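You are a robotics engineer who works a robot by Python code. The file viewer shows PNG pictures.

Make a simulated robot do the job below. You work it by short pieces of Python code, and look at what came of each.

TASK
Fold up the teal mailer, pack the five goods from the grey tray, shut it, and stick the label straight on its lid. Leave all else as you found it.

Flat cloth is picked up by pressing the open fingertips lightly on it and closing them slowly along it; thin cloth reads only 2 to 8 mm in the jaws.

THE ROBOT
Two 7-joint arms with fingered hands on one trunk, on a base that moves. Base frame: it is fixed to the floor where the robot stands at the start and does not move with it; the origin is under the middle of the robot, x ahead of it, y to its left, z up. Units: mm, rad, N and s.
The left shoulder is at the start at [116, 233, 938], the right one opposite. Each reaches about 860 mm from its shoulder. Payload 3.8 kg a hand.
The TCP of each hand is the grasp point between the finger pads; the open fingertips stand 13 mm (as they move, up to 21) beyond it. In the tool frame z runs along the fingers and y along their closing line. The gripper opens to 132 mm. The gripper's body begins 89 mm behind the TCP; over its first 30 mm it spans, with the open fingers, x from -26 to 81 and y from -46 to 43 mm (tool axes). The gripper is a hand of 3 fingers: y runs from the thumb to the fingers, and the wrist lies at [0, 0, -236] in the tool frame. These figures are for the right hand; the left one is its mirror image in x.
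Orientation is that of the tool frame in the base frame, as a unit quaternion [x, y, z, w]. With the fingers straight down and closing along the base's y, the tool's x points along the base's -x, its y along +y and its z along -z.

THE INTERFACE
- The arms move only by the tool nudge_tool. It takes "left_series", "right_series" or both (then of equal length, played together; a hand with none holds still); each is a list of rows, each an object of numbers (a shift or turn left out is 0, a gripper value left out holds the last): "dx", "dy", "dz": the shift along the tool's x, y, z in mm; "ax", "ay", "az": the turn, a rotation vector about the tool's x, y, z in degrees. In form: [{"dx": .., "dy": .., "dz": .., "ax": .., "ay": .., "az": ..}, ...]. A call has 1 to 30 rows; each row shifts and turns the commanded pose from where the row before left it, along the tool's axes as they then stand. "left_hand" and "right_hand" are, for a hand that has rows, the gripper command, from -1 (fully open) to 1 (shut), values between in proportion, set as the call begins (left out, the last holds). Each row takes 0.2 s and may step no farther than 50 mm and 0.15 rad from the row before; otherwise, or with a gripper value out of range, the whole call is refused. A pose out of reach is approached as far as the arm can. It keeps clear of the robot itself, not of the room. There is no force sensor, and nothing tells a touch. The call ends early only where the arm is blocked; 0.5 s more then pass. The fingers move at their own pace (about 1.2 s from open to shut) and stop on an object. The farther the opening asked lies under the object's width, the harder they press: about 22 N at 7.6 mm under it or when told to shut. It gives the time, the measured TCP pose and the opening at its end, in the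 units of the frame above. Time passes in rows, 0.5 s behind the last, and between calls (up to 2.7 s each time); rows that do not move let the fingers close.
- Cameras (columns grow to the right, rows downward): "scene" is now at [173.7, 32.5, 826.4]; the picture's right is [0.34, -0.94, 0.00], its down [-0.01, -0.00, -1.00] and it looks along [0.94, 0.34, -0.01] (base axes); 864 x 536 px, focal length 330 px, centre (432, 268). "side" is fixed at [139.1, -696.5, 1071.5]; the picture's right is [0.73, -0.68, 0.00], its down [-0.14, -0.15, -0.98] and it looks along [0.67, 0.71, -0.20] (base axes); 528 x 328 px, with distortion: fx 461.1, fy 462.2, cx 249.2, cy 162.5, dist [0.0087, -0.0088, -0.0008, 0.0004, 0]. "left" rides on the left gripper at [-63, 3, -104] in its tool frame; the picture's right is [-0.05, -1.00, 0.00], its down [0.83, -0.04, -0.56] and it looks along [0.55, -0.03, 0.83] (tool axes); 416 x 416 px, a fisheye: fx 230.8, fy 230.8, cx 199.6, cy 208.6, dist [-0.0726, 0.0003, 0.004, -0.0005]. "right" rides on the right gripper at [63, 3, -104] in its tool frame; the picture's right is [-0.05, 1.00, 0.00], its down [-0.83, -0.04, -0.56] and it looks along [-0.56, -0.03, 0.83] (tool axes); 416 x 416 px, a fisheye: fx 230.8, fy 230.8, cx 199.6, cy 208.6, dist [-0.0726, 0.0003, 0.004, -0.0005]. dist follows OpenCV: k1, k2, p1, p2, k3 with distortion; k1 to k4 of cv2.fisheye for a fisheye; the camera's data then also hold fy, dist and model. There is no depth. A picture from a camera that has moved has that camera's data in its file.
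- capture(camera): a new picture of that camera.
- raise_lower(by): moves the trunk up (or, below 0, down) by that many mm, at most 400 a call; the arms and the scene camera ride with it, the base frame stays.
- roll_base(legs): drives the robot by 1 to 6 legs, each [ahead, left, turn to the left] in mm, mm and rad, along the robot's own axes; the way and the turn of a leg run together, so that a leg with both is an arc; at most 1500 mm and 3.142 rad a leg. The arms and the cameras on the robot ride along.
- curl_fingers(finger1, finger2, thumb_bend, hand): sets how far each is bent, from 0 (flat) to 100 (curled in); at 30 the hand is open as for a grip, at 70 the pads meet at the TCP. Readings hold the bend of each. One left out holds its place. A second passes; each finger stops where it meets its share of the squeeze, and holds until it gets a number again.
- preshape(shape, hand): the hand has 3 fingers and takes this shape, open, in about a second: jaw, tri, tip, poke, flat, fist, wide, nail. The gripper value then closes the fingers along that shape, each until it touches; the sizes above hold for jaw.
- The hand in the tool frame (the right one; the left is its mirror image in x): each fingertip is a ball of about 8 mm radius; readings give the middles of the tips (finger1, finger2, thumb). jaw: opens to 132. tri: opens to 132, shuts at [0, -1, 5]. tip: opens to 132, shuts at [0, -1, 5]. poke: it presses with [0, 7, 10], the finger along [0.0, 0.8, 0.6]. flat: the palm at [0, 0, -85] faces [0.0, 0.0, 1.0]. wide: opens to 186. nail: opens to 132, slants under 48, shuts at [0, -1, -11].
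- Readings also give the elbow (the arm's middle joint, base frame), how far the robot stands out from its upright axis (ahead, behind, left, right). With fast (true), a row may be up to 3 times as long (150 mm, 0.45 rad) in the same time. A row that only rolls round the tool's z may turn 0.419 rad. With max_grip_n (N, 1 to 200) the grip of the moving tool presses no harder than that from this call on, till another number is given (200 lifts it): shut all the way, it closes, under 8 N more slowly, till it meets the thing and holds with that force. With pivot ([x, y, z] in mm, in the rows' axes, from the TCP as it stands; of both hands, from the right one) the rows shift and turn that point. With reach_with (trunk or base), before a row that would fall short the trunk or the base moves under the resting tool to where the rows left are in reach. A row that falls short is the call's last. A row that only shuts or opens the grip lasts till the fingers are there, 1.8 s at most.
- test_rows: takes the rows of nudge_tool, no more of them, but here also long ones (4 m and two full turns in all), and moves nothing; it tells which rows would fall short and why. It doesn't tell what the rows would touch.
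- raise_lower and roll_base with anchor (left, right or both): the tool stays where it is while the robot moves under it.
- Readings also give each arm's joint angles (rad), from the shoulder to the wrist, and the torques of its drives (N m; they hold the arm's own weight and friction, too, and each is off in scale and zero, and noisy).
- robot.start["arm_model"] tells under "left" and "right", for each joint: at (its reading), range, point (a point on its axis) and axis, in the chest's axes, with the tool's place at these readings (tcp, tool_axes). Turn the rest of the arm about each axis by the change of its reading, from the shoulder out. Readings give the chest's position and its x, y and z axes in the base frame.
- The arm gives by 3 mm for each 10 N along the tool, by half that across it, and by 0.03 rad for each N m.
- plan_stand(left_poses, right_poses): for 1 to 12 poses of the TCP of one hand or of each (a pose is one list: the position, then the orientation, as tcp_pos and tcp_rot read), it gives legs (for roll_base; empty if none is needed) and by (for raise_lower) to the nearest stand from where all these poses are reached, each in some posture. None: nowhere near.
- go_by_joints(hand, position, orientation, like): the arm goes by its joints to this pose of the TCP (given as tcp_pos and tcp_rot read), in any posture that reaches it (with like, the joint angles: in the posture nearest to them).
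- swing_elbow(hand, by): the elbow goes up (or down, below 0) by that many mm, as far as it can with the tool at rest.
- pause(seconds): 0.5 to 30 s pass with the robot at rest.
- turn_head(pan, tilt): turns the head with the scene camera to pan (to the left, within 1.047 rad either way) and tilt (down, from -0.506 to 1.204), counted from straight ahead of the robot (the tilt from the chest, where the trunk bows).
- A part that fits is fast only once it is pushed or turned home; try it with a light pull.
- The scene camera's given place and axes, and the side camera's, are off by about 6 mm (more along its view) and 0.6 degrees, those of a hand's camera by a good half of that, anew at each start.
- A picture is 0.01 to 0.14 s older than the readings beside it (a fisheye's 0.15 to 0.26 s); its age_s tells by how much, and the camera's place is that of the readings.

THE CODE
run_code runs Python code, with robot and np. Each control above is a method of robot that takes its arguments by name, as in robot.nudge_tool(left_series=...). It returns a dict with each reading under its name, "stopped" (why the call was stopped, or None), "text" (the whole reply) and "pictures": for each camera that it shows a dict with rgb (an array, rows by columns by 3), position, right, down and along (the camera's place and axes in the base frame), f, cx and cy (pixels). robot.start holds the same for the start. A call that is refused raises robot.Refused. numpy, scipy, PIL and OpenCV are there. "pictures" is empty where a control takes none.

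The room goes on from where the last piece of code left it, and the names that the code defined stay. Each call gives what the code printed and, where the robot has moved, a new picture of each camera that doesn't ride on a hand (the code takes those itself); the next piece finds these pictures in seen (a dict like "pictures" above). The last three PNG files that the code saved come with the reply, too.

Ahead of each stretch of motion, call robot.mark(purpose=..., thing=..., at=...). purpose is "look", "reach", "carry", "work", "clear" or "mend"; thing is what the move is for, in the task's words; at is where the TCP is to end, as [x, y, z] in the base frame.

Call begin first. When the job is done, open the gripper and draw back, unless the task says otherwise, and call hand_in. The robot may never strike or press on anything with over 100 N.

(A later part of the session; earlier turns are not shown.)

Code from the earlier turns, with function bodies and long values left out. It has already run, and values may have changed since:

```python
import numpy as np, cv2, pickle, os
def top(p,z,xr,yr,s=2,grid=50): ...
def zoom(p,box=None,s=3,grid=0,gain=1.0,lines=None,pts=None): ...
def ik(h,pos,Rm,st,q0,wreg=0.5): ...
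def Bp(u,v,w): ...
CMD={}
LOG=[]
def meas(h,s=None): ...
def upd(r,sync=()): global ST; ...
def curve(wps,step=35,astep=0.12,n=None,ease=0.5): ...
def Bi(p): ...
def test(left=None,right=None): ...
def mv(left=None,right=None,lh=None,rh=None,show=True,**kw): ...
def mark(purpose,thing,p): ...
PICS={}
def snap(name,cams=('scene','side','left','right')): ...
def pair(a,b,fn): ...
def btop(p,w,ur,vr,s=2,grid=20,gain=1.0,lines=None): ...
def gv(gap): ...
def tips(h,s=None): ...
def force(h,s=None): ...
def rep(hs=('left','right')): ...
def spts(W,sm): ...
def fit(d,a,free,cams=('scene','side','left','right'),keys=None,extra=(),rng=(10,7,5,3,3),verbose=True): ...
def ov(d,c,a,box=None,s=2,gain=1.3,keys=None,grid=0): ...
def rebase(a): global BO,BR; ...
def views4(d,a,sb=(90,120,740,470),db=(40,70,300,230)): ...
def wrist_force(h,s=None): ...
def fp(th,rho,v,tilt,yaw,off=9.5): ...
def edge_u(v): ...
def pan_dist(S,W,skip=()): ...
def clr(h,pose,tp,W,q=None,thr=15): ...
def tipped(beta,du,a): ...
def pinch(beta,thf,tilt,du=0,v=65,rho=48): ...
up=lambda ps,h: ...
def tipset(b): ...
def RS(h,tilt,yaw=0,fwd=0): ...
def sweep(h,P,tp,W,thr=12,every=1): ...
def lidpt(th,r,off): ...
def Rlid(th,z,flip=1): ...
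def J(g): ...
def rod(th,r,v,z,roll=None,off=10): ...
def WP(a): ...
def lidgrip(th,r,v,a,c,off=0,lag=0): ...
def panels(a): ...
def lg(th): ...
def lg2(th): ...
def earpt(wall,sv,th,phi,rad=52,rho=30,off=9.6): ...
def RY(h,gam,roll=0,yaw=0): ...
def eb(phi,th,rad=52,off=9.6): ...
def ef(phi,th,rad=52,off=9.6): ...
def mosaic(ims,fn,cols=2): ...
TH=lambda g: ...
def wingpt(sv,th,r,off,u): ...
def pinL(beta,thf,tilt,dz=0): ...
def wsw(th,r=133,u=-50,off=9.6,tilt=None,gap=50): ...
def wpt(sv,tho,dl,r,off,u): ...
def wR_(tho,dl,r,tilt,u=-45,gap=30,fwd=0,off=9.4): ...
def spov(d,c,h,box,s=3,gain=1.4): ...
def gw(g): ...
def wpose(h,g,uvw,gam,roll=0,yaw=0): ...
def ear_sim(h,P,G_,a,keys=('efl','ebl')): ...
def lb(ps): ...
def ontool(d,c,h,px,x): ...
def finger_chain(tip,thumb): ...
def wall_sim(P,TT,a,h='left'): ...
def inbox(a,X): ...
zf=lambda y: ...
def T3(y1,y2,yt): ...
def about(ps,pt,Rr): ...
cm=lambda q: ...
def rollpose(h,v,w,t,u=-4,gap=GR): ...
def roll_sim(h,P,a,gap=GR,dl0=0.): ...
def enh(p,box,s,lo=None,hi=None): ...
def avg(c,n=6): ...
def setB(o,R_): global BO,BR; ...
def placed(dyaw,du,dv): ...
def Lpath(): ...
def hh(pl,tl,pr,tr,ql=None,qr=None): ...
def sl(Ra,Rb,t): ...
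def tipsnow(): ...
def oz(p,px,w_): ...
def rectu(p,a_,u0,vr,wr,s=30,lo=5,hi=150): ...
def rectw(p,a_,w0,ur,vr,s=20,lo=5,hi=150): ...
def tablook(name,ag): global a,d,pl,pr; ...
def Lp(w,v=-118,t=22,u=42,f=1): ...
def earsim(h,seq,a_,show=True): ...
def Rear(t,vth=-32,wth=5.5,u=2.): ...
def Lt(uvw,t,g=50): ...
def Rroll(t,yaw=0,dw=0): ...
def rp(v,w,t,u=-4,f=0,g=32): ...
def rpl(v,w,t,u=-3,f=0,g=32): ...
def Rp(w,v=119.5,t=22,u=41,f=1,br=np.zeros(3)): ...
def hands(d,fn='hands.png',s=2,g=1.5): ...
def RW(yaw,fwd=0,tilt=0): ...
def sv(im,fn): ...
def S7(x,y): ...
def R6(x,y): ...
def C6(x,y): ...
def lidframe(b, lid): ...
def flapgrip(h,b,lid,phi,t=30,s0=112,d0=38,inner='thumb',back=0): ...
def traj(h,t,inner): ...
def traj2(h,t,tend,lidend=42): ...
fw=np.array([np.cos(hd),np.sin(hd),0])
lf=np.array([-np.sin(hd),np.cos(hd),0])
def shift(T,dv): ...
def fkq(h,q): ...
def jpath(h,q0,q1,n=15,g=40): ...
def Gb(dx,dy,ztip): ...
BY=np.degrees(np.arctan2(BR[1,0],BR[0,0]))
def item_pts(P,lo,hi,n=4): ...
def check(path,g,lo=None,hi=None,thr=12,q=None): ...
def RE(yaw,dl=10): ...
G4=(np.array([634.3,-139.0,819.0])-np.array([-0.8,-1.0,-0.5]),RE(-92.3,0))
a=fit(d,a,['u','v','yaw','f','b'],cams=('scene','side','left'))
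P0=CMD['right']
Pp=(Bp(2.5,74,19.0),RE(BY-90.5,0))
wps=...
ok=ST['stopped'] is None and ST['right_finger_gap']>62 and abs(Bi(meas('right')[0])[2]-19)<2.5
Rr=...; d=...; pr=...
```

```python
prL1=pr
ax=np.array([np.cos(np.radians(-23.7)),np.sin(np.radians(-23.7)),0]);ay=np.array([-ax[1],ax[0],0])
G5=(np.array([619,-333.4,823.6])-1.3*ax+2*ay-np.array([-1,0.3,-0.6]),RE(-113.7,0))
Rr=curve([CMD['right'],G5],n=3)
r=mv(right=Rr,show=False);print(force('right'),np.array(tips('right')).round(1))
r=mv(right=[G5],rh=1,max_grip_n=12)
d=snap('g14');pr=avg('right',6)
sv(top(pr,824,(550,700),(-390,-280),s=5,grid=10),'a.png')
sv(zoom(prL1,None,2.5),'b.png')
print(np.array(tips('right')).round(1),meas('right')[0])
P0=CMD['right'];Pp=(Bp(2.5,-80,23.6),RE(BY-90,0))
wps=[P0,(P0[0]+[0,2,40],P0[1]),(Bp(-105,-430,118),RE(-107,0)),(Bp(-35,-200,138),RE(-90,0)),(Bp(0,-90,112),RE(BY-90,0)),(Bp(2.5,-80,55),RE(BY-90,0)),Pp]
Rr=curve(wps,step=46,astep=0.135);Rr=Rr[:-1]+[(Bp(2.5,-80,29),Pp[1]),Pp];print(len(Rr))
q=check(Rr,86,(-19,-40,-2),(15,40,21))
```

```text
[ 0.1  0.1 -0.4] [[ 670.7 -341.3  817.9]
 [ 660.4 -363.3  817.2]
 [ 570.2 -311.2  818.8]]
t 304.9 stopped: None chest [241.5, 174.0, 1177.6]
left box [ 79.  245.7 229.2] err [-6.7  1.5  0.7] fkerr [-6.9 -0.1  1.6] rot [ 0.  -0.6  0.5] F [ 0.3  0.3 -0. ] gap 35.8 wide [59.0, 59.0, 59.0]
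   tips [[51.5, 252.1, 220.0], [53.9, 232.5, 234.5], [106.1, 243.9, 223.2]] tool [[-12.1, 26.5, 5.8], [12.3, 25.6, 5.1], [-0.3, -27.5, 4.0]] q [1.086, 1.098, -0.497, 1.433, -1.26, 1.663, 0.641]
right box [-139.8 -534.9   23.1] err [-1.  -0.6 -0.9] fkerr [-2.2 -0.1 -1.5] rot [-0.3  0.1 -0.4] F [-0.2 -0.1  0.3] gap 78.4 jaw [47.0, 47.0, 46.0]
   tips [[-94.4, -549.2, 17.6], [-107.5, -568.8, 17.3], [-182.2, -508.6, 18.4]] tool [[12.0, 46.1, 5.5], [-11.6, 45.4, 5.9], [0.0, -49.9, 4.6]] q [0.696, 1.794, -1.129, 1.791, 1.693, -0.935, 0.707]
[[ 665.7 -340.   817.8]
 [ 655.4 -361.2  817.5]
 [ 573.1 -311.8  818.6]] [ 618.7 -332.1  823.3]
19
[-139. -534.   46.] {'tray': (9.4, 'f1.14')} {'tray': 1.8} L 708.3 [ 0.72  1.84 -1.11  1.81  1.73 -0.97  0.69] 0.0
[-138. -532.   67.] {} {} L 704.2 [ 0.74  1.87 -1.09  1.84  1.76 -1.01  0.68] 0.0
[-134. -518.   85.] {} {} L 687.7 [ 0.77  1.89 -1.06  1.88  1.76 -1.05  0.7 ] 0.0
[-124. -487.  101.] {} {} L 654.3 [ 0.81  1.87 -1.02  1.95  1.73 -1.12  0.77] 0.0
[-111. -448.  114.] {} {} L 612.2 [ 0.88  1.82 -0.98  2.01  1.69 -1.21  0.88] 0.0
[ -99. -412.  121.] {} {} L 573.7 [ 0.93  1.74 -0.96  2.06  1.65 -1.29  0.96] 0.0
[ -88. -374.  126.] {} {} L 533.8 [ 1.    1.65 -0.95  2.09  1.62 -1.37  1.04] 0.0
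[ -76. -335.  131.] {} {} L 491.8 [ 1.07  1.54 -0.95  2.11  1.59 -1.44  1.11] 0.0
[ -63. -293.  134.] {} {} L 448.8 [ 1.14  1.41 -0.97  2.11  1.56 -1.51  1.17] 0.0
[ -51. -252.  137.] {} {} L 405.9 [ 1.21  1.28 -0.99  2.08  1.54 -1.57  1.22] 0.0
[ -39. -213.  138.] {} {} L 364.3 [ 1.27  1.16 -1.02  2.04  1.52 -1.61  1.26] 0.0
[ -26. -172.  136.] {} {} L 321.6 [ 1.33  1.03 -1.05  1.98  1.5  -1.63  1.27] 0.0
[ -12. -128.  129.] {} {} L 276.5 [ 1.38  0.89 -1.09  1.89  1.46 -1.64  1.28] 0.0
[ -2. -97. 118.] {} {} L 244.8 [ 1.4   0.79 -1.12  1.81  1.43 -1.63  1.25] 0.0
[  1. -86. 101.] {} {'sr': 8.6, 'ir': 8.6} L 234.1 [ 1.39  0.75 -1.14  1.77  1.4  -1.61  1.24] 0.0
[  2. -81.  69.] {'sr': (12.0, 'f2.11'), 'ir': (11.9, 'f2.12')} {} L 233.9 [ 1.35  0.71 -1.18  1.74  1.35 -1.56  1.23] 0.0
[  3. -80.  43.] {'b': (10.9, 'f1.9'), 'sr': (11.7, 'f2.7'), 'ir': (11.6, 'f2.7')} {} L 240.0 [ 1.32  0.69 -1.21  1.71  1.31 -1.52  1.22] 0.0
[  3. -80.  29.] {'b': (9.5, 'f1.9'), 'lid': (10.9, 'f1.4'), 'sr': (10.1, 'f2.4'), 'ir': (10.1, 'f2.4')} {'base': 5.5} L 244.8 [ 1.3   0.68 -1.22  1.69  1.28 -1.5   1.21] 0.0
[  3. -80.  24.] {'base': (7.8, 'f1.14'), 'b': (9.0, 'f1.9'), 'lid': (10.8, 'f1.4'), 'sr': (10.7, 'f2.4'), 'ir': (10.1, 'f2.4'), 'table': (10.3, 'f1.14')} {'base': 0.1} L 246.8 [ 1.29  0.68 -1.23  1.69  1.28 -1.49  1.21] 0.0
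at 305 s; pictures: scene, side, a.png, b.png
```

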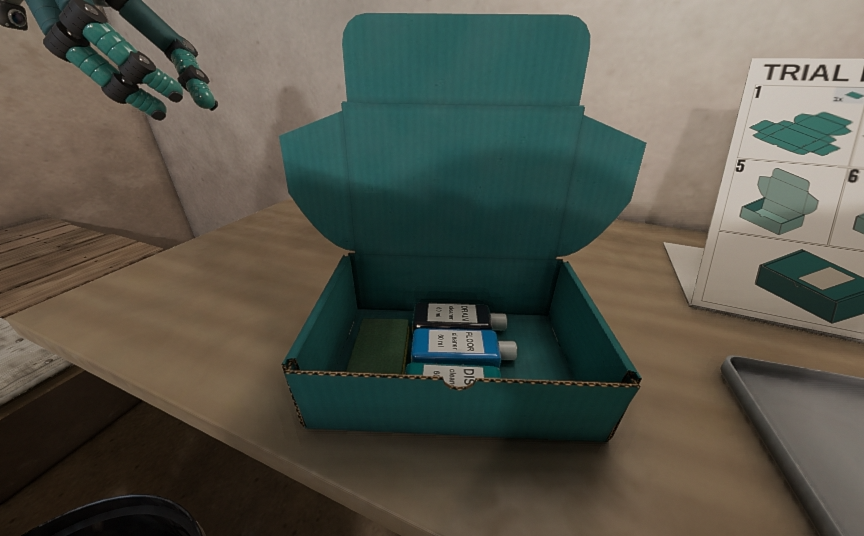

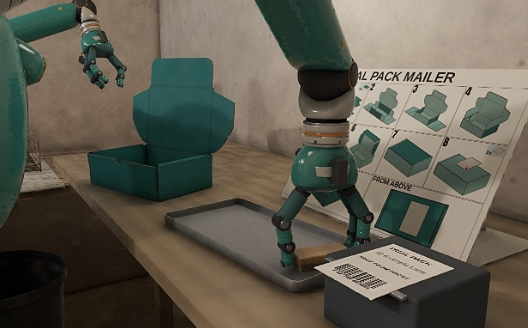

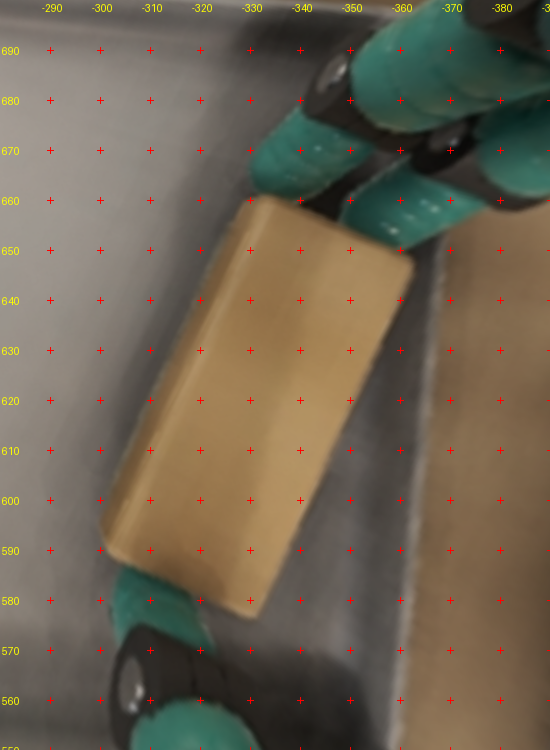

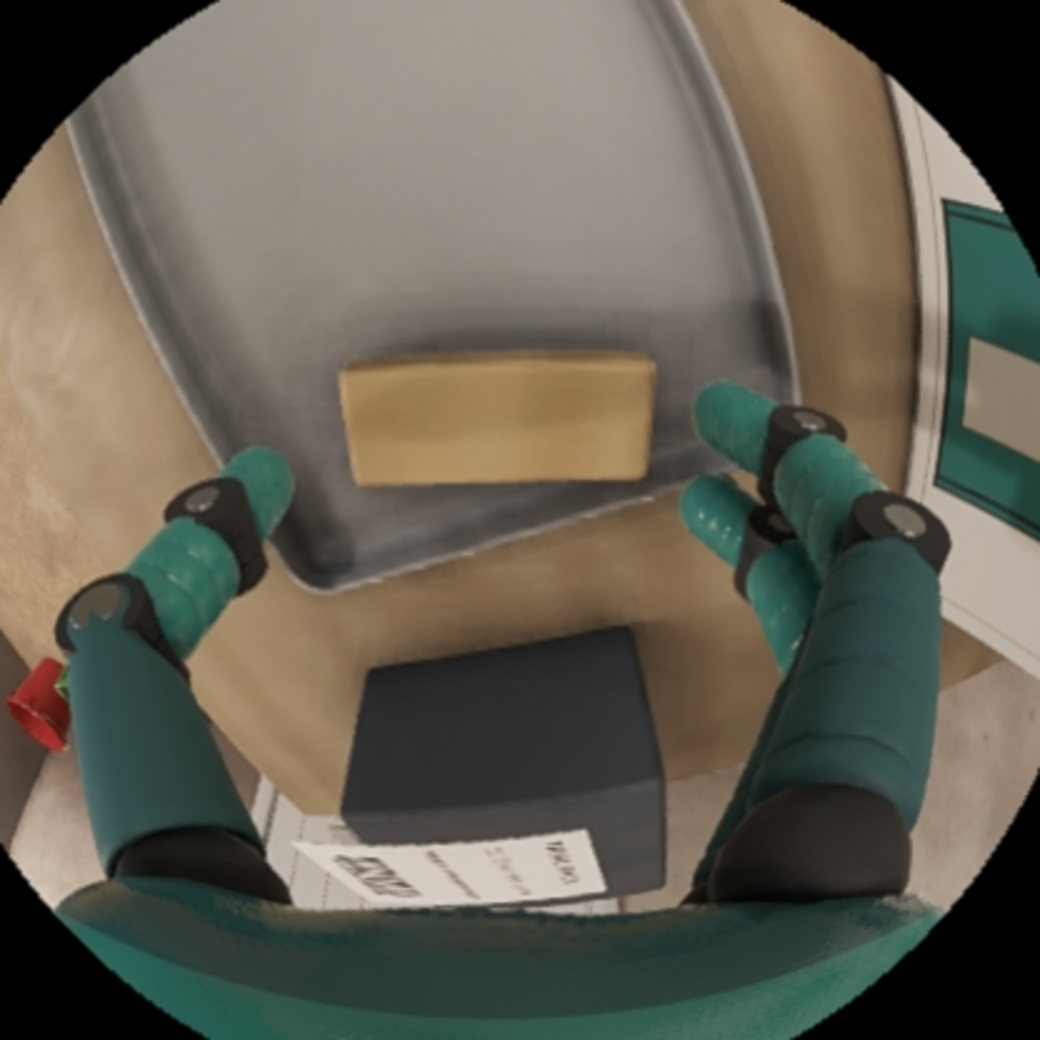

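```python
Pp=(Bp(2.5,-82,23.6),RE(BY-90,0))
wps=[P0,(P0[0]+[0,2,40],P0[1]),(Bp(-105,-430,118),RE(-107,0)),(Bp(-35,-200,140),RE(-90,0)),(Bp(0,-88,116),RE(BY-90,0)),(Bp(2.5,-82,55),RE(BY-90,0)),Pp]
Rr=curve(wps,step=46,astep=0.135);Rr=Rr[:-1]+[(Bp(2.5,-82,29),Pp[1]),Pp]
mark('carry','brush into the mailer',Pp[0])
r=mv(right=Rr)
d=snap('g15');pr=avg('right',6)
pair(btop(pr,24,(-90,90),(-125,125),s=4,grid=10,gain=1.8),zoom(pr,None,2,gain=1.5),'a.png')
```

```text
t 309.0 stopped: None chest [241.3, 174.0, 1177.8]
left box [ 79.1 245.8 229.2] err [-6.6  1.5  0.7] fkerr [-6.7 -0.6  2.1] rot [ 0.  -0.6  0.5] F [ 0.4  0.2 -0.2] gap 35.8 wide [59.0, 59.0, 59.0]
   tips [[51.6, 252.2, 220.0], [54.0, 232.6, 234.5], [106.2, 244.0, 223.2]] tool [[-12.1, 26.5, 5.8], [12.3, 25.6, 5.1], [-0.3, -27.5, 4.0]] q [1.086, 1.096, -0.497, 1.431, -1.26, 1.663, 0.641]
right box [  2.4 -81.4  20.5] err [-0.1  0.6 -3.1] fkerr [-1.8  1.3 -1. ] rot [ 0.2  0.2 -0.2] F [-0.4 -0.1 -0.3] gap 74.5 jaw [48.0, 48.0, 47.0]
   tips [[47.2, -69.6, 15.6], [46.7, -93.6, 15.3], [-44.0, -81.0, 16.7]] tool [[12.0, 44.8, 4.8], [-12.0, 44.4, 5.0], [0.3, -46.4, 3.9]] q [1.286, 0.682, -1.23, 1.688, 1.281, -1.487, 1.206]
at 309 s; pictures: scene, side, a.png
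```

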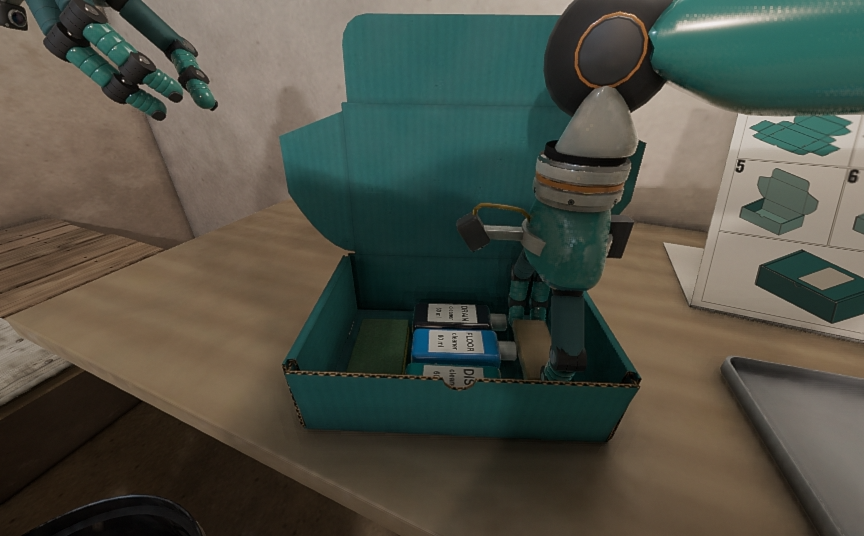

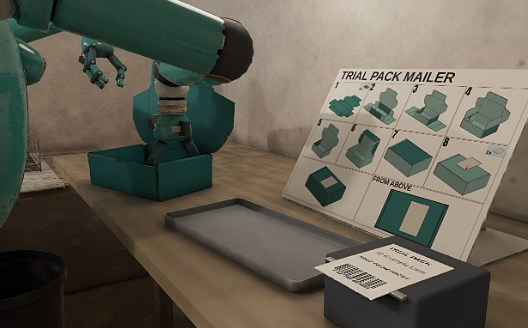

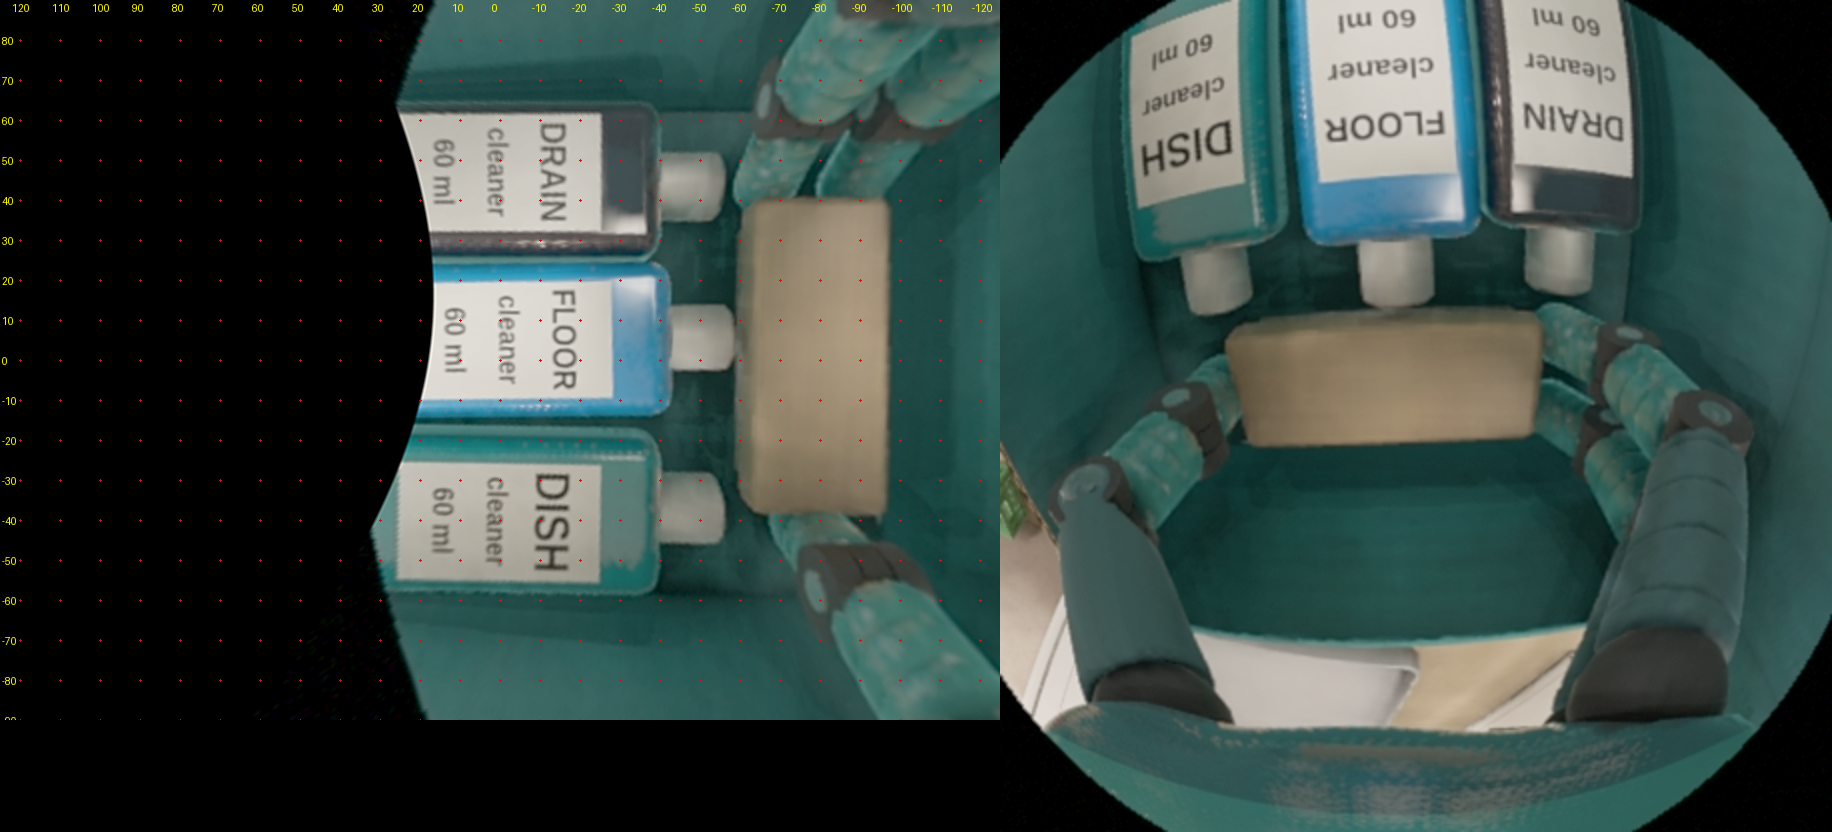

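```python
def traj3(h,inner,t,tend,lidend=45,lag=0):
    T=[flapgrip(h,84,0,0,t,inner=inner,back=50)]+[flapgrip(h,84+6*p/95,0,p,t,inner=inner) for p in (0,16,32,48,64,80,93)]
    for l in np.linspace(0,lidend,5)[1:]:
        P=flapgrip(h,90,l,91,t+(tend-t)*l/lidend,inner=inner);P2=flapgrip(h,90,l,91-lag*l/lidend,t+(tend-t)*l/lidend,inner=inner)
        T.append((P[0],P2[1]))
    return T
import io,contextlib
def tst(**k):
    f=io.StringIO()
    with contextlib.redirect_stdout(f): test(**k)
    return f.getvalue().split('\n')[0][:170]
Rup=(Bp(0,-90,125),CMD['right'][1])
for back in (50,75):
  for t,te in ((35,10),(35,20),(35,35),(45,30)):
    T=shift(traj3('right','thumb',t,te),back*fw);q=np.array(ST['right_joint angles']);o=[]
    for P in curve([CMD['right'],Rup,T[0]],n=8)+T:
        q,e=ik('right',*P,ST,q,0.5);o.append((q.copy(),round(float(e),1)))
    print('R',back,t,te,o[len(o)-11],o[-5],o[-1],sep=' ');print('    ',tst(right=[Rup]+T))
  for t,te,lag in ((35,5,0),(35,5,10),(35,10,20),(25,0,0),(25,5,10)):
    T=shift(traj3('left','fingers',t,te,45,lag),back*fw);q=np.array(ST['left_joint angles']);o=[]
    for P in curve([CMD['left'],T[0]],n=4)+T:
        q,e=ik('left',*P,ST,q,0.5);o.append((q.copy(),round(float(e),1)))
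    print('L',back,t,te,lag,o[len(o)-11],o[-5],o[-1],sep=' ');print('    ',tst(left=T))
```

```text
R 50 35 10 (array([ 1.4 ,  0.74, -0.81,  0.91,  1.83, -1.6 ,  0.42]), 0.0) (array([ 1.26,  0.77, -0.88,  2.  ,  0.8 , -1.71,  2.84]), 0.0) (array([ 0.93,  0.79, -1.09,  2.36,  0.09, -1.69,  3.  ]), 0.0)
     every row is in reach
R 50 35 20 (array([ 1.4 ,  0.74, -0.81,  0.91,  1.83, -1.6 ,  0.42]), 0.0) (array([ 1.26,  0.77, -0.88,  2.  ,  0.8 , -1.71,  2.84]), 0.0) (array([ 0.84,  0.77, -1.15,  2.36, -0.22, -1.64,  3.  ]), 0.0)
     every row is in reach
R 50 35 35 (array([ 1.4 ,  0.74, -0.81,  0.91,  1.83, -1.6 ,  0.42]), 0.0) (array([ 1.26,  0.77, -0.88,  2.  ,  0.8 , -1.71,  2.84]), 0.0) (array([ 0.64,  0.71, -1.17,  2.27, -0.68, -1.48,  3.  ]), 0.0)
     every row is in reach
R 50 45 30 (array([ 1.32,  0.75, -0.73,  0.89,  1.93, -1.57,  0.35]), 0.0) (array([ 1.1 ,  0.69, -0.8 ,  2.11,  0.49, -1.76,  2.78]), 0.0) (array([ 0.72,  0.74, -1.18,  2.31, -0.53, -1.55,  3.  ]), 0.0)
     every row is in reach
L 50 35 5 0 (array([ 1.27,  0.79, -0.65,  1.1 , -1.41,  1.6 ,  0.59]), 0.0) (array([ 1.17,  0.67, -0.76,  2.03, -2.45,  1.87,  2.84]), 0.0) (array([ 0.97,  0.73, -1.  ,  2.35, -2.86,  1.82,  3.  ]), 10.7)
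     left hand would fall short: row 12 (row 12: joint 5, 7 at its end (1 is at the shoulder); short by 14.0 mm and 0.052 rad; another posture of the arm reaches the last pose
L 50 35 5 10 (array([ 1.27,  0.79, -0.65,  1.1 , -1.41,  1.6 ,  0.59]), 0.0) (array([ 1.17,  0.67, -0.76,  2.03, -2.45,  1.87,  2.84]), 0.0) (array([ 1.09,  0.8 , -1.17,  2.36, -2.86,  1.78,  3.  ]), 1.0)
     every row is in reach
L 50 35 10 20 (array([ 1.27,  0.79, -0.65,  1.1 , -1.41,  1.6 ,  0.59]), 0.0) (array([ 1.17,  0.67, -0.76,  2.03, -2.45,  1.87,  2.84]), 0.0) (array([ 1.25,  0.87, -1.37,  2.39, -2.86,  1.69,  3.  ]), 8.5)
     left hand would fall short: row 12 (row 12: joint 5, 7 at its end (1 is at the shoulder); short by 12.0 mm and 0.052 rad; another posture of the arm reaches the last pose
L 50 25 0 0 (array([ 1.36,  0.76, -0.73,  1.1 , -1.51,  1.66,  0.64]), 0.0) (array([ 1.27,  0.71, -0.8 ,  1.89, -2.2 ,  1.83,  2.84]), 0.0) (array([ 0.97,  0.71, -0.97,  2.33, -2.82,  1.84,  3.  ]), 0.0)
     every row is in reach
L 50 25 5 10 (array([ 1.36,  0.76, -0.73,  1.1 , -1.51,  1.66,  0.64]), 0.0) (array([ 1.27,  0.71, -0.8 ,  1.89, -2.2 ,  1.83,  2.84]), 0.0) (array([ 1.09,  0.8 , -1.17,  2.36, -2.86,  1.78,  3.  ]), 1.0)
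     every row is in reach
R 75 35 10 (array([ 1.49,  0.64, -0.83,  0.64,  1.81, -1.63,  0.29]), 0.0) (array([ 1.28,  0.76, -0.89,  1.91,  0.8 , -1.65,  2.79]), 0.0) (array([ 0.97,  0.8 , -1.08,  2.29,  0.13, -1.62,  3.  ]), 0.0)
     every row is in reach
R 75 35 20 (array([ 1.49,  0.64, -0.83,  0.64,  1.81, -1.63,  0.29]), 0.0) (array([ 1.28,  0.76, -0.89,  1.91,  0.8 , -1.65,  2.79]), 0.0) (array([ 0.87,  0.77, -1.12,  2.29, -0.17, -1.58,  3.  ]), 0.0)
     every row is in reach
R 75 35 35 (array([ 1.49,  0.64, -0.83,  0.64,  1.81, -1.63,  0.29]), 0.0) (array([ 1.28,  0.76, -0.89,  1.91,  0.8 , -1.65,  2.79]), 0.0) (array([ 0.66,  0.7 , -1.12,  2.21, -0.63, -1.43,  3.  ]), 0.0)
     every row is in reach
R 75 45 30 (array([ 1.43,  0.65, -0.75,  0.6 ,  1.91, -1.62,  0.22]), 0.0) (array([ 1.12,  0.69, -0.8 ,  2.02,  0.5 , -1.69,  2.75]), 0.0) (array([ 0.74,  0.73, -1.14,  2.25, -0.48, -1.49,  3.  ]), 0.0)
     every row is in reach
L 75 35 5 0 (array([ 1.35,  0.72, -0.67,  0.91, -1.43,  1.62,  0.49]), 0.0) (array([ 1.19,  0.66, -0.76,  1.93, -2.46,  1.81,  2.79]), 0.0) (array([ 1.  ,  0.74, -1.01,  2.27, -2.86,  1.76,  3.  ]), 6.3)
     left hand would fall short: row 12 (row 12: joint 5, 7 at its end (1 is at the shoulder); short by 10.0 mm and 0.035 rad; another posture of the arm reaches the last pose
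L 75 35 5 10 (array([ 1.35,  0.72, -0.67,  0.91, -1.43,  1.62,  0.49]), 0.0) (array([ 1.19,  0.66, -0.76,  1.93, -2.46,  1.81,  2.79]), 0.0) (array([ 1.07,  0.79, -1.12,  2.29, -2.86,  1.72,  2.94]), 0.0)
     every row is in reach
L 75 35 10 20 (array([ 1.35,  0.72, -0.67,  0.91, -1.43,  1.62,  0.49]), 0.0) (array([ 1.19,  0.66, -0.76,  1.93, -2.46,  1.81,  2.79]), 0.0) (array([ 1.27,  0.88, -1.39,  2.32, -2.86,  1.61,  3.  ]), 4.8)
     left hand would fall short: row 12 (row 12: joint 5, 7 at its end (1 is at the shoulder); short by 7.0 mm and 0.035 rad; another posture of the arm reaches the last pose;
L 75 25 0 0 (array([ 1.43,  0.69, -0.76,  0.89, -1.53,  1.67,  0.54]), 0.0) (array([ 1.3 ,  0.7 , -0.81,  1.79, -2.21,  1.79,  2.78]), 0.0) (array([ 1.02,  0.74, -0.99,  2.25, -2.78,  1.77,  3.  ]), 0.0)
     every row is in reach
L 75 25 5 10 (array([ 1.43,  0.69, -0.76,  0.89, -1.53,  1.67,  0.54]), 0.0) (array([ 1.3 ,  0.7 , -0.81,  1.79, -2.21,  1.79,  2.78]), 0.0) (array([ 1.07,  0.79, -1.12,  2.29, -2.86,  1.72,  2.94]), 0.0)
     every row is in reach
at 309 s; pictures: scene, side
```

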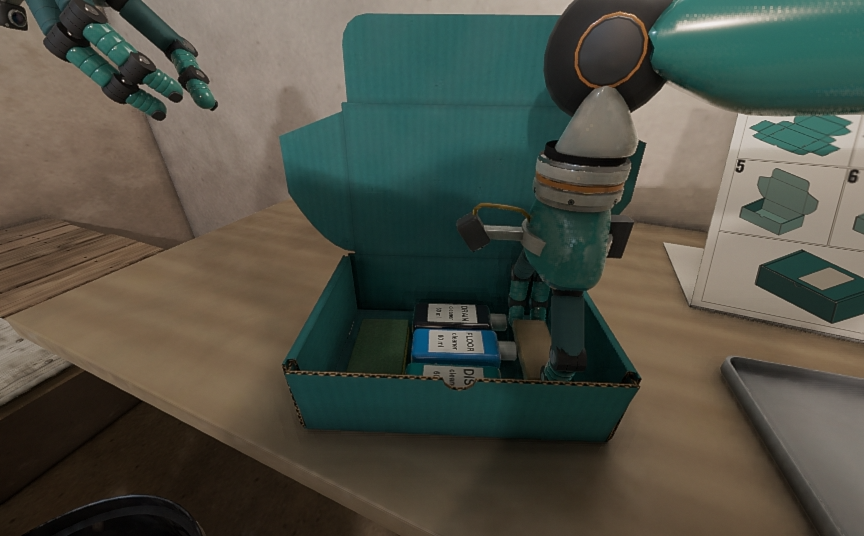

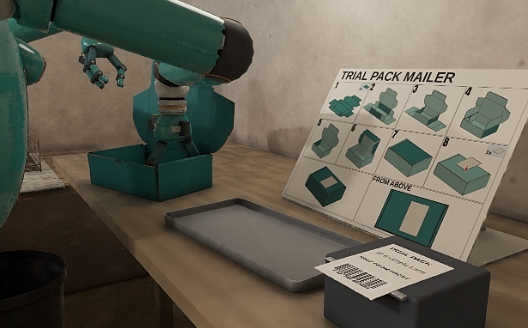

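```python
last=None
for e in LOG:
    b=e.get('robot x, y, heading')
    if b is not None and (last is None or np.abs(np.array(b)-np.array(last))[:2].max()>8): print(e.get('t'),b,e.get('stands out'),e.get('chest position'));last=b
print(ST['robot x, y, heading'],ST['stands out'],ST['left_elbow'],ST['right_elbow'])
# pictures that show the place behind-left of the robot
X=np.array([[81,385,872.],[81,385,450],[100,400,50]])
c=[]
for k,dd in PICS.items():
    if not isinstance(dd,dict): continue
    for cam in ('left','right','scene','side'):
        p=dd.get(cam)
        if p is None or not isinstance(p,dict): continue
        v=(X-np.array(p['position']));cs=(v@np.array(p['along']))/np.linalg.norm(v,axis=1)
        if cs[:2].min()>0.62: c.append((k,cam,cs.round(2).tolist()))
print(c[:30])
```

```text
5.0 [2.2, -0.3, -0.001] [537.0, 280.0, 554.0, 319.0] [-10.3, -0.7, 1177.5]
7.7 [254.1, 178.0, 0.092] [536.0, 280.0, 554.0, 319.0] [240.8, 174.0, 1179.6]
[254.3, 178.1, 0.092] [572.0, 280.0, 551.0, 413.0] [452.3, 673.3, 1128.7] [602.0, -143.0, 1092.2]
[('p1', 'left', [0.98, 0.99, 0.96]), ('p1', 'side', [0.7, 0.69, 0.64]), ('p2', 'left', [0.9, 0.99, 0.99]), ('p2', 'side', [0.7, 0.69, 0.64]), ('p3', 'left', [0.9, 0.99, 0.99]), ('p3', 'side', [0.7, 0.69, 0.64]), ('p4', 'side', [0.7, 0.69, 0.64]), ('p5', 'side', [0.7, 0.69, 0.64]), ('p6', 'side', [0.7, 0.69, 0.64]), ('p7', 'side', [0.7, 0.69, 0.64]), ('p8', 'side', [0.7, 0.69, 0.64]), ('p9', 'side', [0.7, 0.69, 0.64]), ('p10', 'side', [0.7, 0.69, 0.64]), ('p11', 'side', [0.7, 0.69, 0.64]), ('p12', 'side', [0.7, 0.69, 0.64]), ('p13', 'side', [0.7, 0.69, 0.64]), ('p14', 'side', [0.7, 0.69, 0.64]), ('p15', 'side', [0.7, 0.69, 0.64]), ('p16', 'side', [0.7, 0.69, 0.64]), ('p17', 'side', [0.7, 0.69, 0.64]), ('p18', 'side', [0.7, 0.69,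 0.64]), ('p19', 'side', [0.7, 0.69, 0.64]), ('p20', 'side', [0.7, 0.69, 0.64]), ('p21', 'side', [0.7, 0.69, 0.64]), ('p22', 'side', [0.7, 0.69, 0.64]), ('p23', 'side', [0.7, 0.69, 0.64]), ('p24', 'side', [0.7, 0.69, 0.64]), ('p25', 'side', [0.7, 0.69, 0.64]), ('p26', 'side', [0.7, 0.69, 0.64]), ('p27', 'side', [0.7, 0.69, 0.64])]
at 309 s; pictures: none, as the robot has not moved
```

```python
pair(zoom(PICS['p1']['left'],None,2,gain=1.5),zoom(PICS['p2']['left'],None,2,gain=1.5),'a.png')
for k in ('p1','p2'): print(np.round(PICS[k]['left']['position']))
print([e['text'][:200] for e in LOG if abs(e.get('t',0)-7.7)<0.01])
sv(top(PICS['p2']['left'],0,(-500,500),(-100,900),s=0.8,grid=100),'b.png')
```

```text
[ 513.  371. 1289.]
[ 729.  591. 1289.]
['t: 7.7\nleft_tcp_pos: [664.9, 581.5, 1184.0]\nleft_tcp_rot: [-0.047, 0.999, 0.002, 0.0]\nleft_finger_gap: 132.1\nleft_shape: jaw\nleft_bend: [30.0, 30.0, 30.0]\nleft_fingertips: [[-12.2, 73.8, 4.8], [11.3, ']
at 309 s; pictures: a.png, b.png
```

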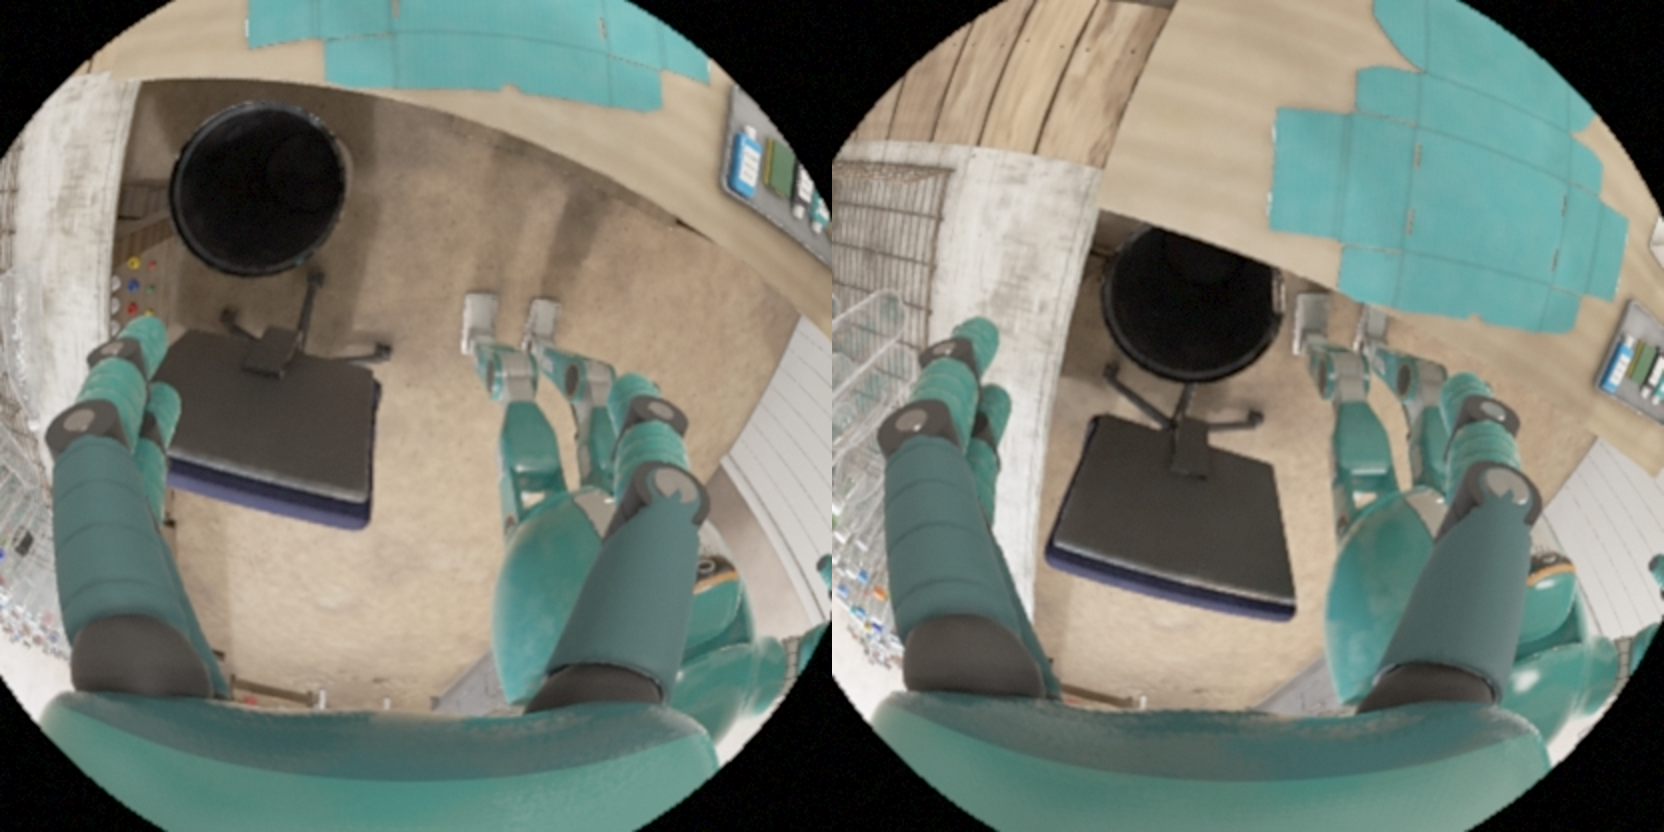

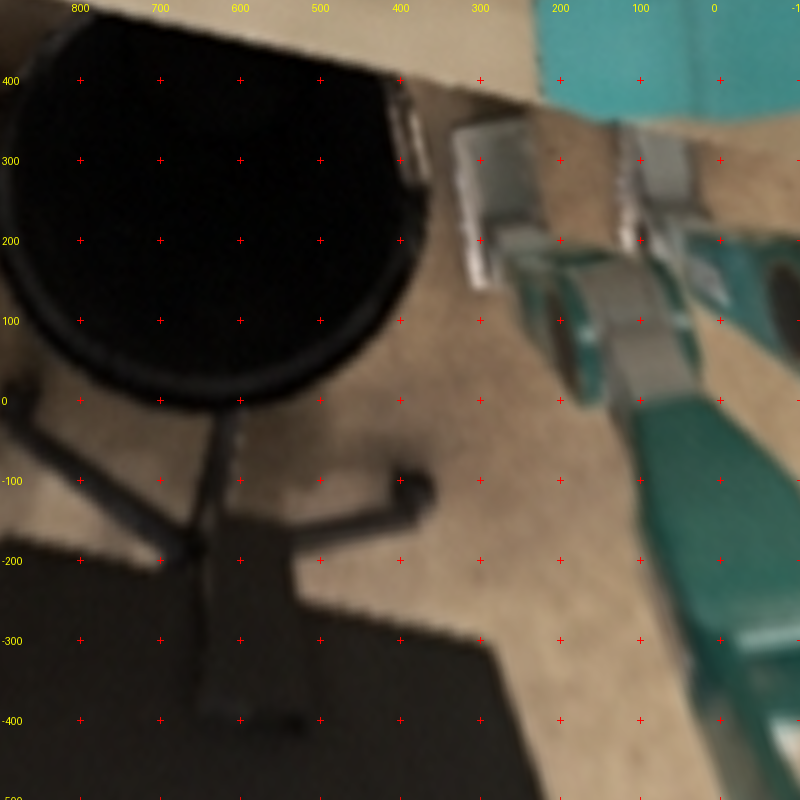

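```python
for back,side in ((65,30),(65,15)):
    dv=back*fw+side*lf
    for t,te in ((35,35),(35,25)):
        T=shift(traj3('right','thumb',t,te,48),dv);q=np.array(ST['right_joint angles']);o=[]
        for P in curve([CMD['right'],Rup,T[0]],n=8)+T:
            q,e=ik('right',*P,ST,q,0.5);o.append((q.copy(),round(float(e),1)))
        print('R',back,side,t,te,o[len(o)-11],o[-5],o[-1],sep=' ');print('    ',tst(right=[Rup]+T))
    for t,te,lag in ((25,3,8),(25,0,0)):
        T=shift(traj3('left','fingers',t,te,48,lag),dv);q=np.array(ST['left_joint angles']);o=[]
        for P in curve([CMD['left'],T[0]],n=4)+T:
            q,e=ik('left',*P,ST,q,0.5);o.append((q.copy(),round(float(e),1)))
        print('L',back,side,t,te,lag,o[len(o)-11],o[-5],o[-1],sep=' ');print('    ',tst(left=T))
TR=traj3('right','thumb',35,35,48);TL=traj3('left','fingers',25,3,48,8)
for i,(PL,PR) in enumerate(zip(TL,TR)):
    bb,ll,ph=([(84,0,0)]+[(84+6*p/95,0,p) for p in (0,16,32,48,64,80,93)]+[(90,l,91) for l in np.linspace(0,48,5)[1:]])[i]
    W_=WP(dict(a,b=bb,lid=ll,dl=ph,dr=ph));W_.pop('dl');W_.pop('dr')
    print(i,hh(PL,J(3),PR,J(3)),clr('left',PL,J(3),W_,None,14),clr('right',PR,J(3),W_,None,14))
```

```text
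R 65 30 35 35 (array([ 1.46,  0.64, -0.83,  0.78,  1.81, -1.59,  0.4 ]), 0.0) (array([ 1.31,  0.68, -0.91,  1.9 ,  0.78, -1.7 ,  2.84]), 0.0) (array([ 0.64,  0.6 , -1.17,  2.16, -0.77, -1.45,  3.  ]), 0.0)
     every row is in reach
R 65 30 35 25 (array([ 1.46,  0.64, -0.83,  0.78,  1.81, -1.59,  0.4 ]), 0.0) (array([ 1.31,  0.68, -0.91,  1.9 ,  0.78, -1.7 ,  2.84]), 0.0) (array([ 0.79,  0.65, -1.2 ,  2.23, -0.46, -1.59,  3.  ]), 0.0)
     every row is in reach
L 65 30 25 3 8 (array([ 1.38,  0.76, -0.73,  0.97, -1.51,  1.69,  0.53]), 0.0) (array([ 1.25,  0.78, -0.77,  1.87, -2.19,  1.79,  2.77]), 0.0) (array([ 1.04,  0.9 , -1.14,  2.36, -2.86,  1.68,  3.  ]), 4.0)
     left hand would fall short: row 12 (row 12: joint 5, 7 at its end (1 is at the shoulder); short by 5.0 mm and 0.017 rad; another posture of the arm reaches the last pose;
L 65 30 25 0 0 (array([ 1.38,  0.76, -0.73,  0.97, -1.51,  1.69,  0.53]), 0.0) (array([ 1.25,  0.78, -0.77,  1.87, -2.19,  1.79,  2.77]), 0.0) (array([ 0.93,  0.83, -0.98,  2.34, -2.86,  1.73,  3.  ]), 0.7)
     every row is in reach
R 65 15 35 35 (array([ 1.45,  0.67, -0.83,  0.78,  1.82, -1.6 ,  0.38]), 0.0) (array([ 1.29,  0.72, -0.9 ,  1.92,  0.79, -1.69,  2.83]), 0.0) (array([ 0.61,  0.64, -1.14,  2.18, -0.77, -1.42,  3.  ]), 0.0)
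     every row is in reach
R 65 15 35 25 (array([ 1.45,  0.67, -0.83,  0.78,  1.82, -1.6 ,  0.38]), 0.0) (array([ 1.29,  0.72, -0.9 ,  1.92,  0.79, -1.69,  2.83]), 0.0) (array([ 0.77,  0.69, -1.18,  2.26, -0.46, -1.56,  3.  ]), 0.0)
     every row is in reach
L 65 15 25 3 8 (array([ 1.39,  0.74, -0.74,  0.98, -1.51,  1.68,  0.56]), 0.0) (array([ 1.27,  0.74, -0.79,  1.85, -2.2 ,  1.8 ,  2.79]), 0.0) (array([ 1.06,  0.84, -1.15,  2.34, -2.86,  1.71,  3.  ]), 4.8)
     left hand would fall short: row 12 (row 12: joint 5, 7 at its end (1 is at the shoulder); short by 6.0 mm and 0.035 rad; another posture of the arm reaches the last pose;
L 65 15 25 0 0 (array([ 1.39,  0.74, -0.74,  0.98, -1.51,  1.68,  0.56]), 0.0) (array([ 1.27,  0.74, -0.79,  1.85, -2.2 ,  1.8 ,  2.79]), 0.0) (array([ 0.95,  0.78, -0.99,  2.32, -2.86,  1.76,  3.  ]), 2.3)
     left hand would fall short: row 12 (row 12: joint 5, 7 at its end (1 is at the shoulder); short by 4.0 mm and 0.017 rad; another posture of the arm reaches the last pose;
0 (305.7, 14, 14) {} {}
1 (256.0, 14, 14) {} {}
2 (253.9, 14, 14) {} {}
3 (242.4, 4, 34) {} {}
4 (203.8, 4, 34) {} {}
5 (164.7, 4, 34) {} {}
6 (128.2, 4, 34) {} {}
7 (99.6, 19, 34) {} {}
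8 (105.0, 19, 34) {} {}
9 (105.8, 19, 34) {} {}
10 (106.5, 19, 34) {} {}
11 (107.0, 19, 34) {'tuck': (np.float64(13.7), 'body12')} {}
at 309 s; pictures: scene, side
```

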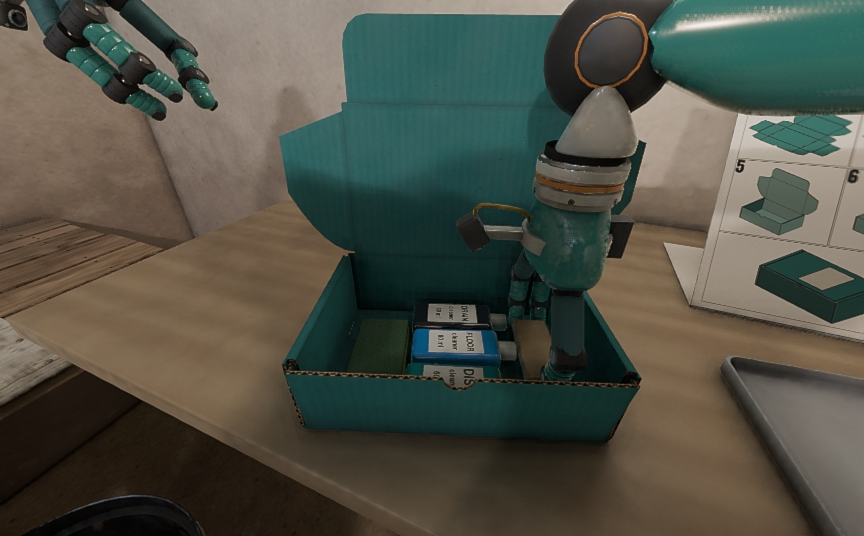

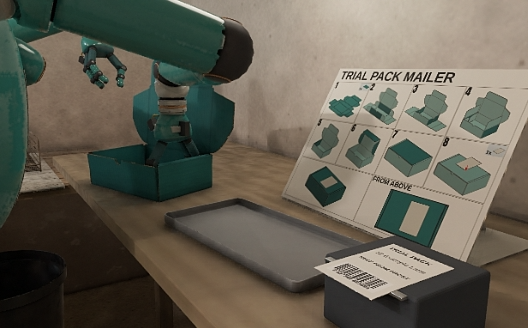

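```python
PgR=flapgrip('right',84,0,0,35,inner='thumb',back=50)
Pw=(Bp(10,-150,185),sl(Pp[1],PgR[1],0.6))
Rr=[Pp]+curve([Pp,(Bp(2,-82,80),Pp[1]),(Bp(3,-100,130),sl(Pp[1],PgR[1],0.2)),Pw],step=40,astep=0.12)
q=check(Rr,86)
mark('clear','brush',Pw[0])
r=mv(right=Rr,rh=gv(86),show=False)
d=snap('g16');pr=avg('right',6)
pair(btop(pr,22,(-90,90),(-125,125),s=4,grid=10,gain=1.8),zoom(pr,None,2,gain=1.5),'a.png')
mark('reach','dust flaps of the mailer (step back for room)',Pw[0]-75*fw-25*lf)
upd(robot.roll_base(legs=[[-75,-25,0]]),('left','right'))
rep();print(ST['robot x, y, heading'])
```

```text
[  3. -82.  24.] {'base': (7.8, 'f1.14'), 'b': (9.0, 'f1.9'), 'ebr': (11.7, 'f2.4'), 'lid': (10.8, 'f1.4'), 'sr': (8.7, 'f2.3'), 'ir': (8.1, 'f2.4'), 'table': (10.3, 'f1.14')}  L 248.7 [ 1.29  0.68 -1.23  1.69  1.28 -1.49  1.2 ] 0.0
[  2. -82.  43.] {'b': (11.2, 'f1.9'), 'sr': (9.7, 'f2.7'), 'ir': (9.6, 'f2.7')}  L 242.1 [ 1.31  0.7  -1.21  1.71  1.31 -1.52  1.21] 0.0
[  2. -82.  70.] {'sr': (10.7, 'f2.12'), 'ir': (10.6, 'f2.12')}  L 235.0 [ 1.35  0.72 -1.18  1.74  1.35 -1.56  1.23] 0.0
[  2. -87. 102.] {}  L 239.7 [ 1.37  0.77 -1.12  1.77  1.43 -1.57  1.21] 0.0
[   3. -102.  133.] {}  L 262.6 [ 1.36  0.86 -1.04  1.8   1.52 -1.56  1.16] 0.0
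[   5. -118.  157.] {}  L 292.2 [ 1.32  0.94 -0.96  1.81  1.61 -1.53  1.08] 0.0
[   8. -136.  175.] {}  L 321.8 [ 1.29  1.01 -0.9   1.79  1.7  -1.52  1.  ] 0.0
[  10. -150.  185.] {}  L 344.1 [ 1.26  1.05 -0.85  1.77  1.76 -1.51  0.94] 0.0
t 313.3 stopped: None chest [168.2, 142.0, 1178.1]
left box [  2.6 221.9 230. ] err [0. 0. 0.] fkerr [ 0.7 -0.   1.3] rot [0. 0. 0.] F [-0.2  0.8  1. ] gap 35.8 wide [59.0, 59.0, 59.0]
   tips [[-24.9, 228.3, 220.8], [-22.5, 208.7, 235.2], [29.7, 220.0, 224.0]] tool [[-12.1, 26.5, 5.8], [12.3, 25.6, 5.1], [-0.3, -27.5, 4.0]] q [1.084, 1.094, -0.499, 1.428, -1.262, 1.663, 0.637]
right box [ -67.5 -172.1  184.6] err [0. 0. 0.] fkerr [-0.   0.7  0.6] rot [0. 0. 0.] F [-0.5 -1.8  0.9] gap 84.1 jaw [44.0, 44.0, 45.0]
   tips [[-16.5, -159.7, 181.0], [-17.6, -181.9, 171.6], [-118.8, -170.7, 184.2]] tool [[11.9, 51.0, 5.0], [-12.2, 50.7, 5.9], [-0.4, -51.2, 3.7]] q [1.26, 1.056, -0.862, 1.777, 1.759, -1.501, 0.937]
[183.4, 143.7, 0.092]
at 313 s; pictures: scene, side, a.png
```

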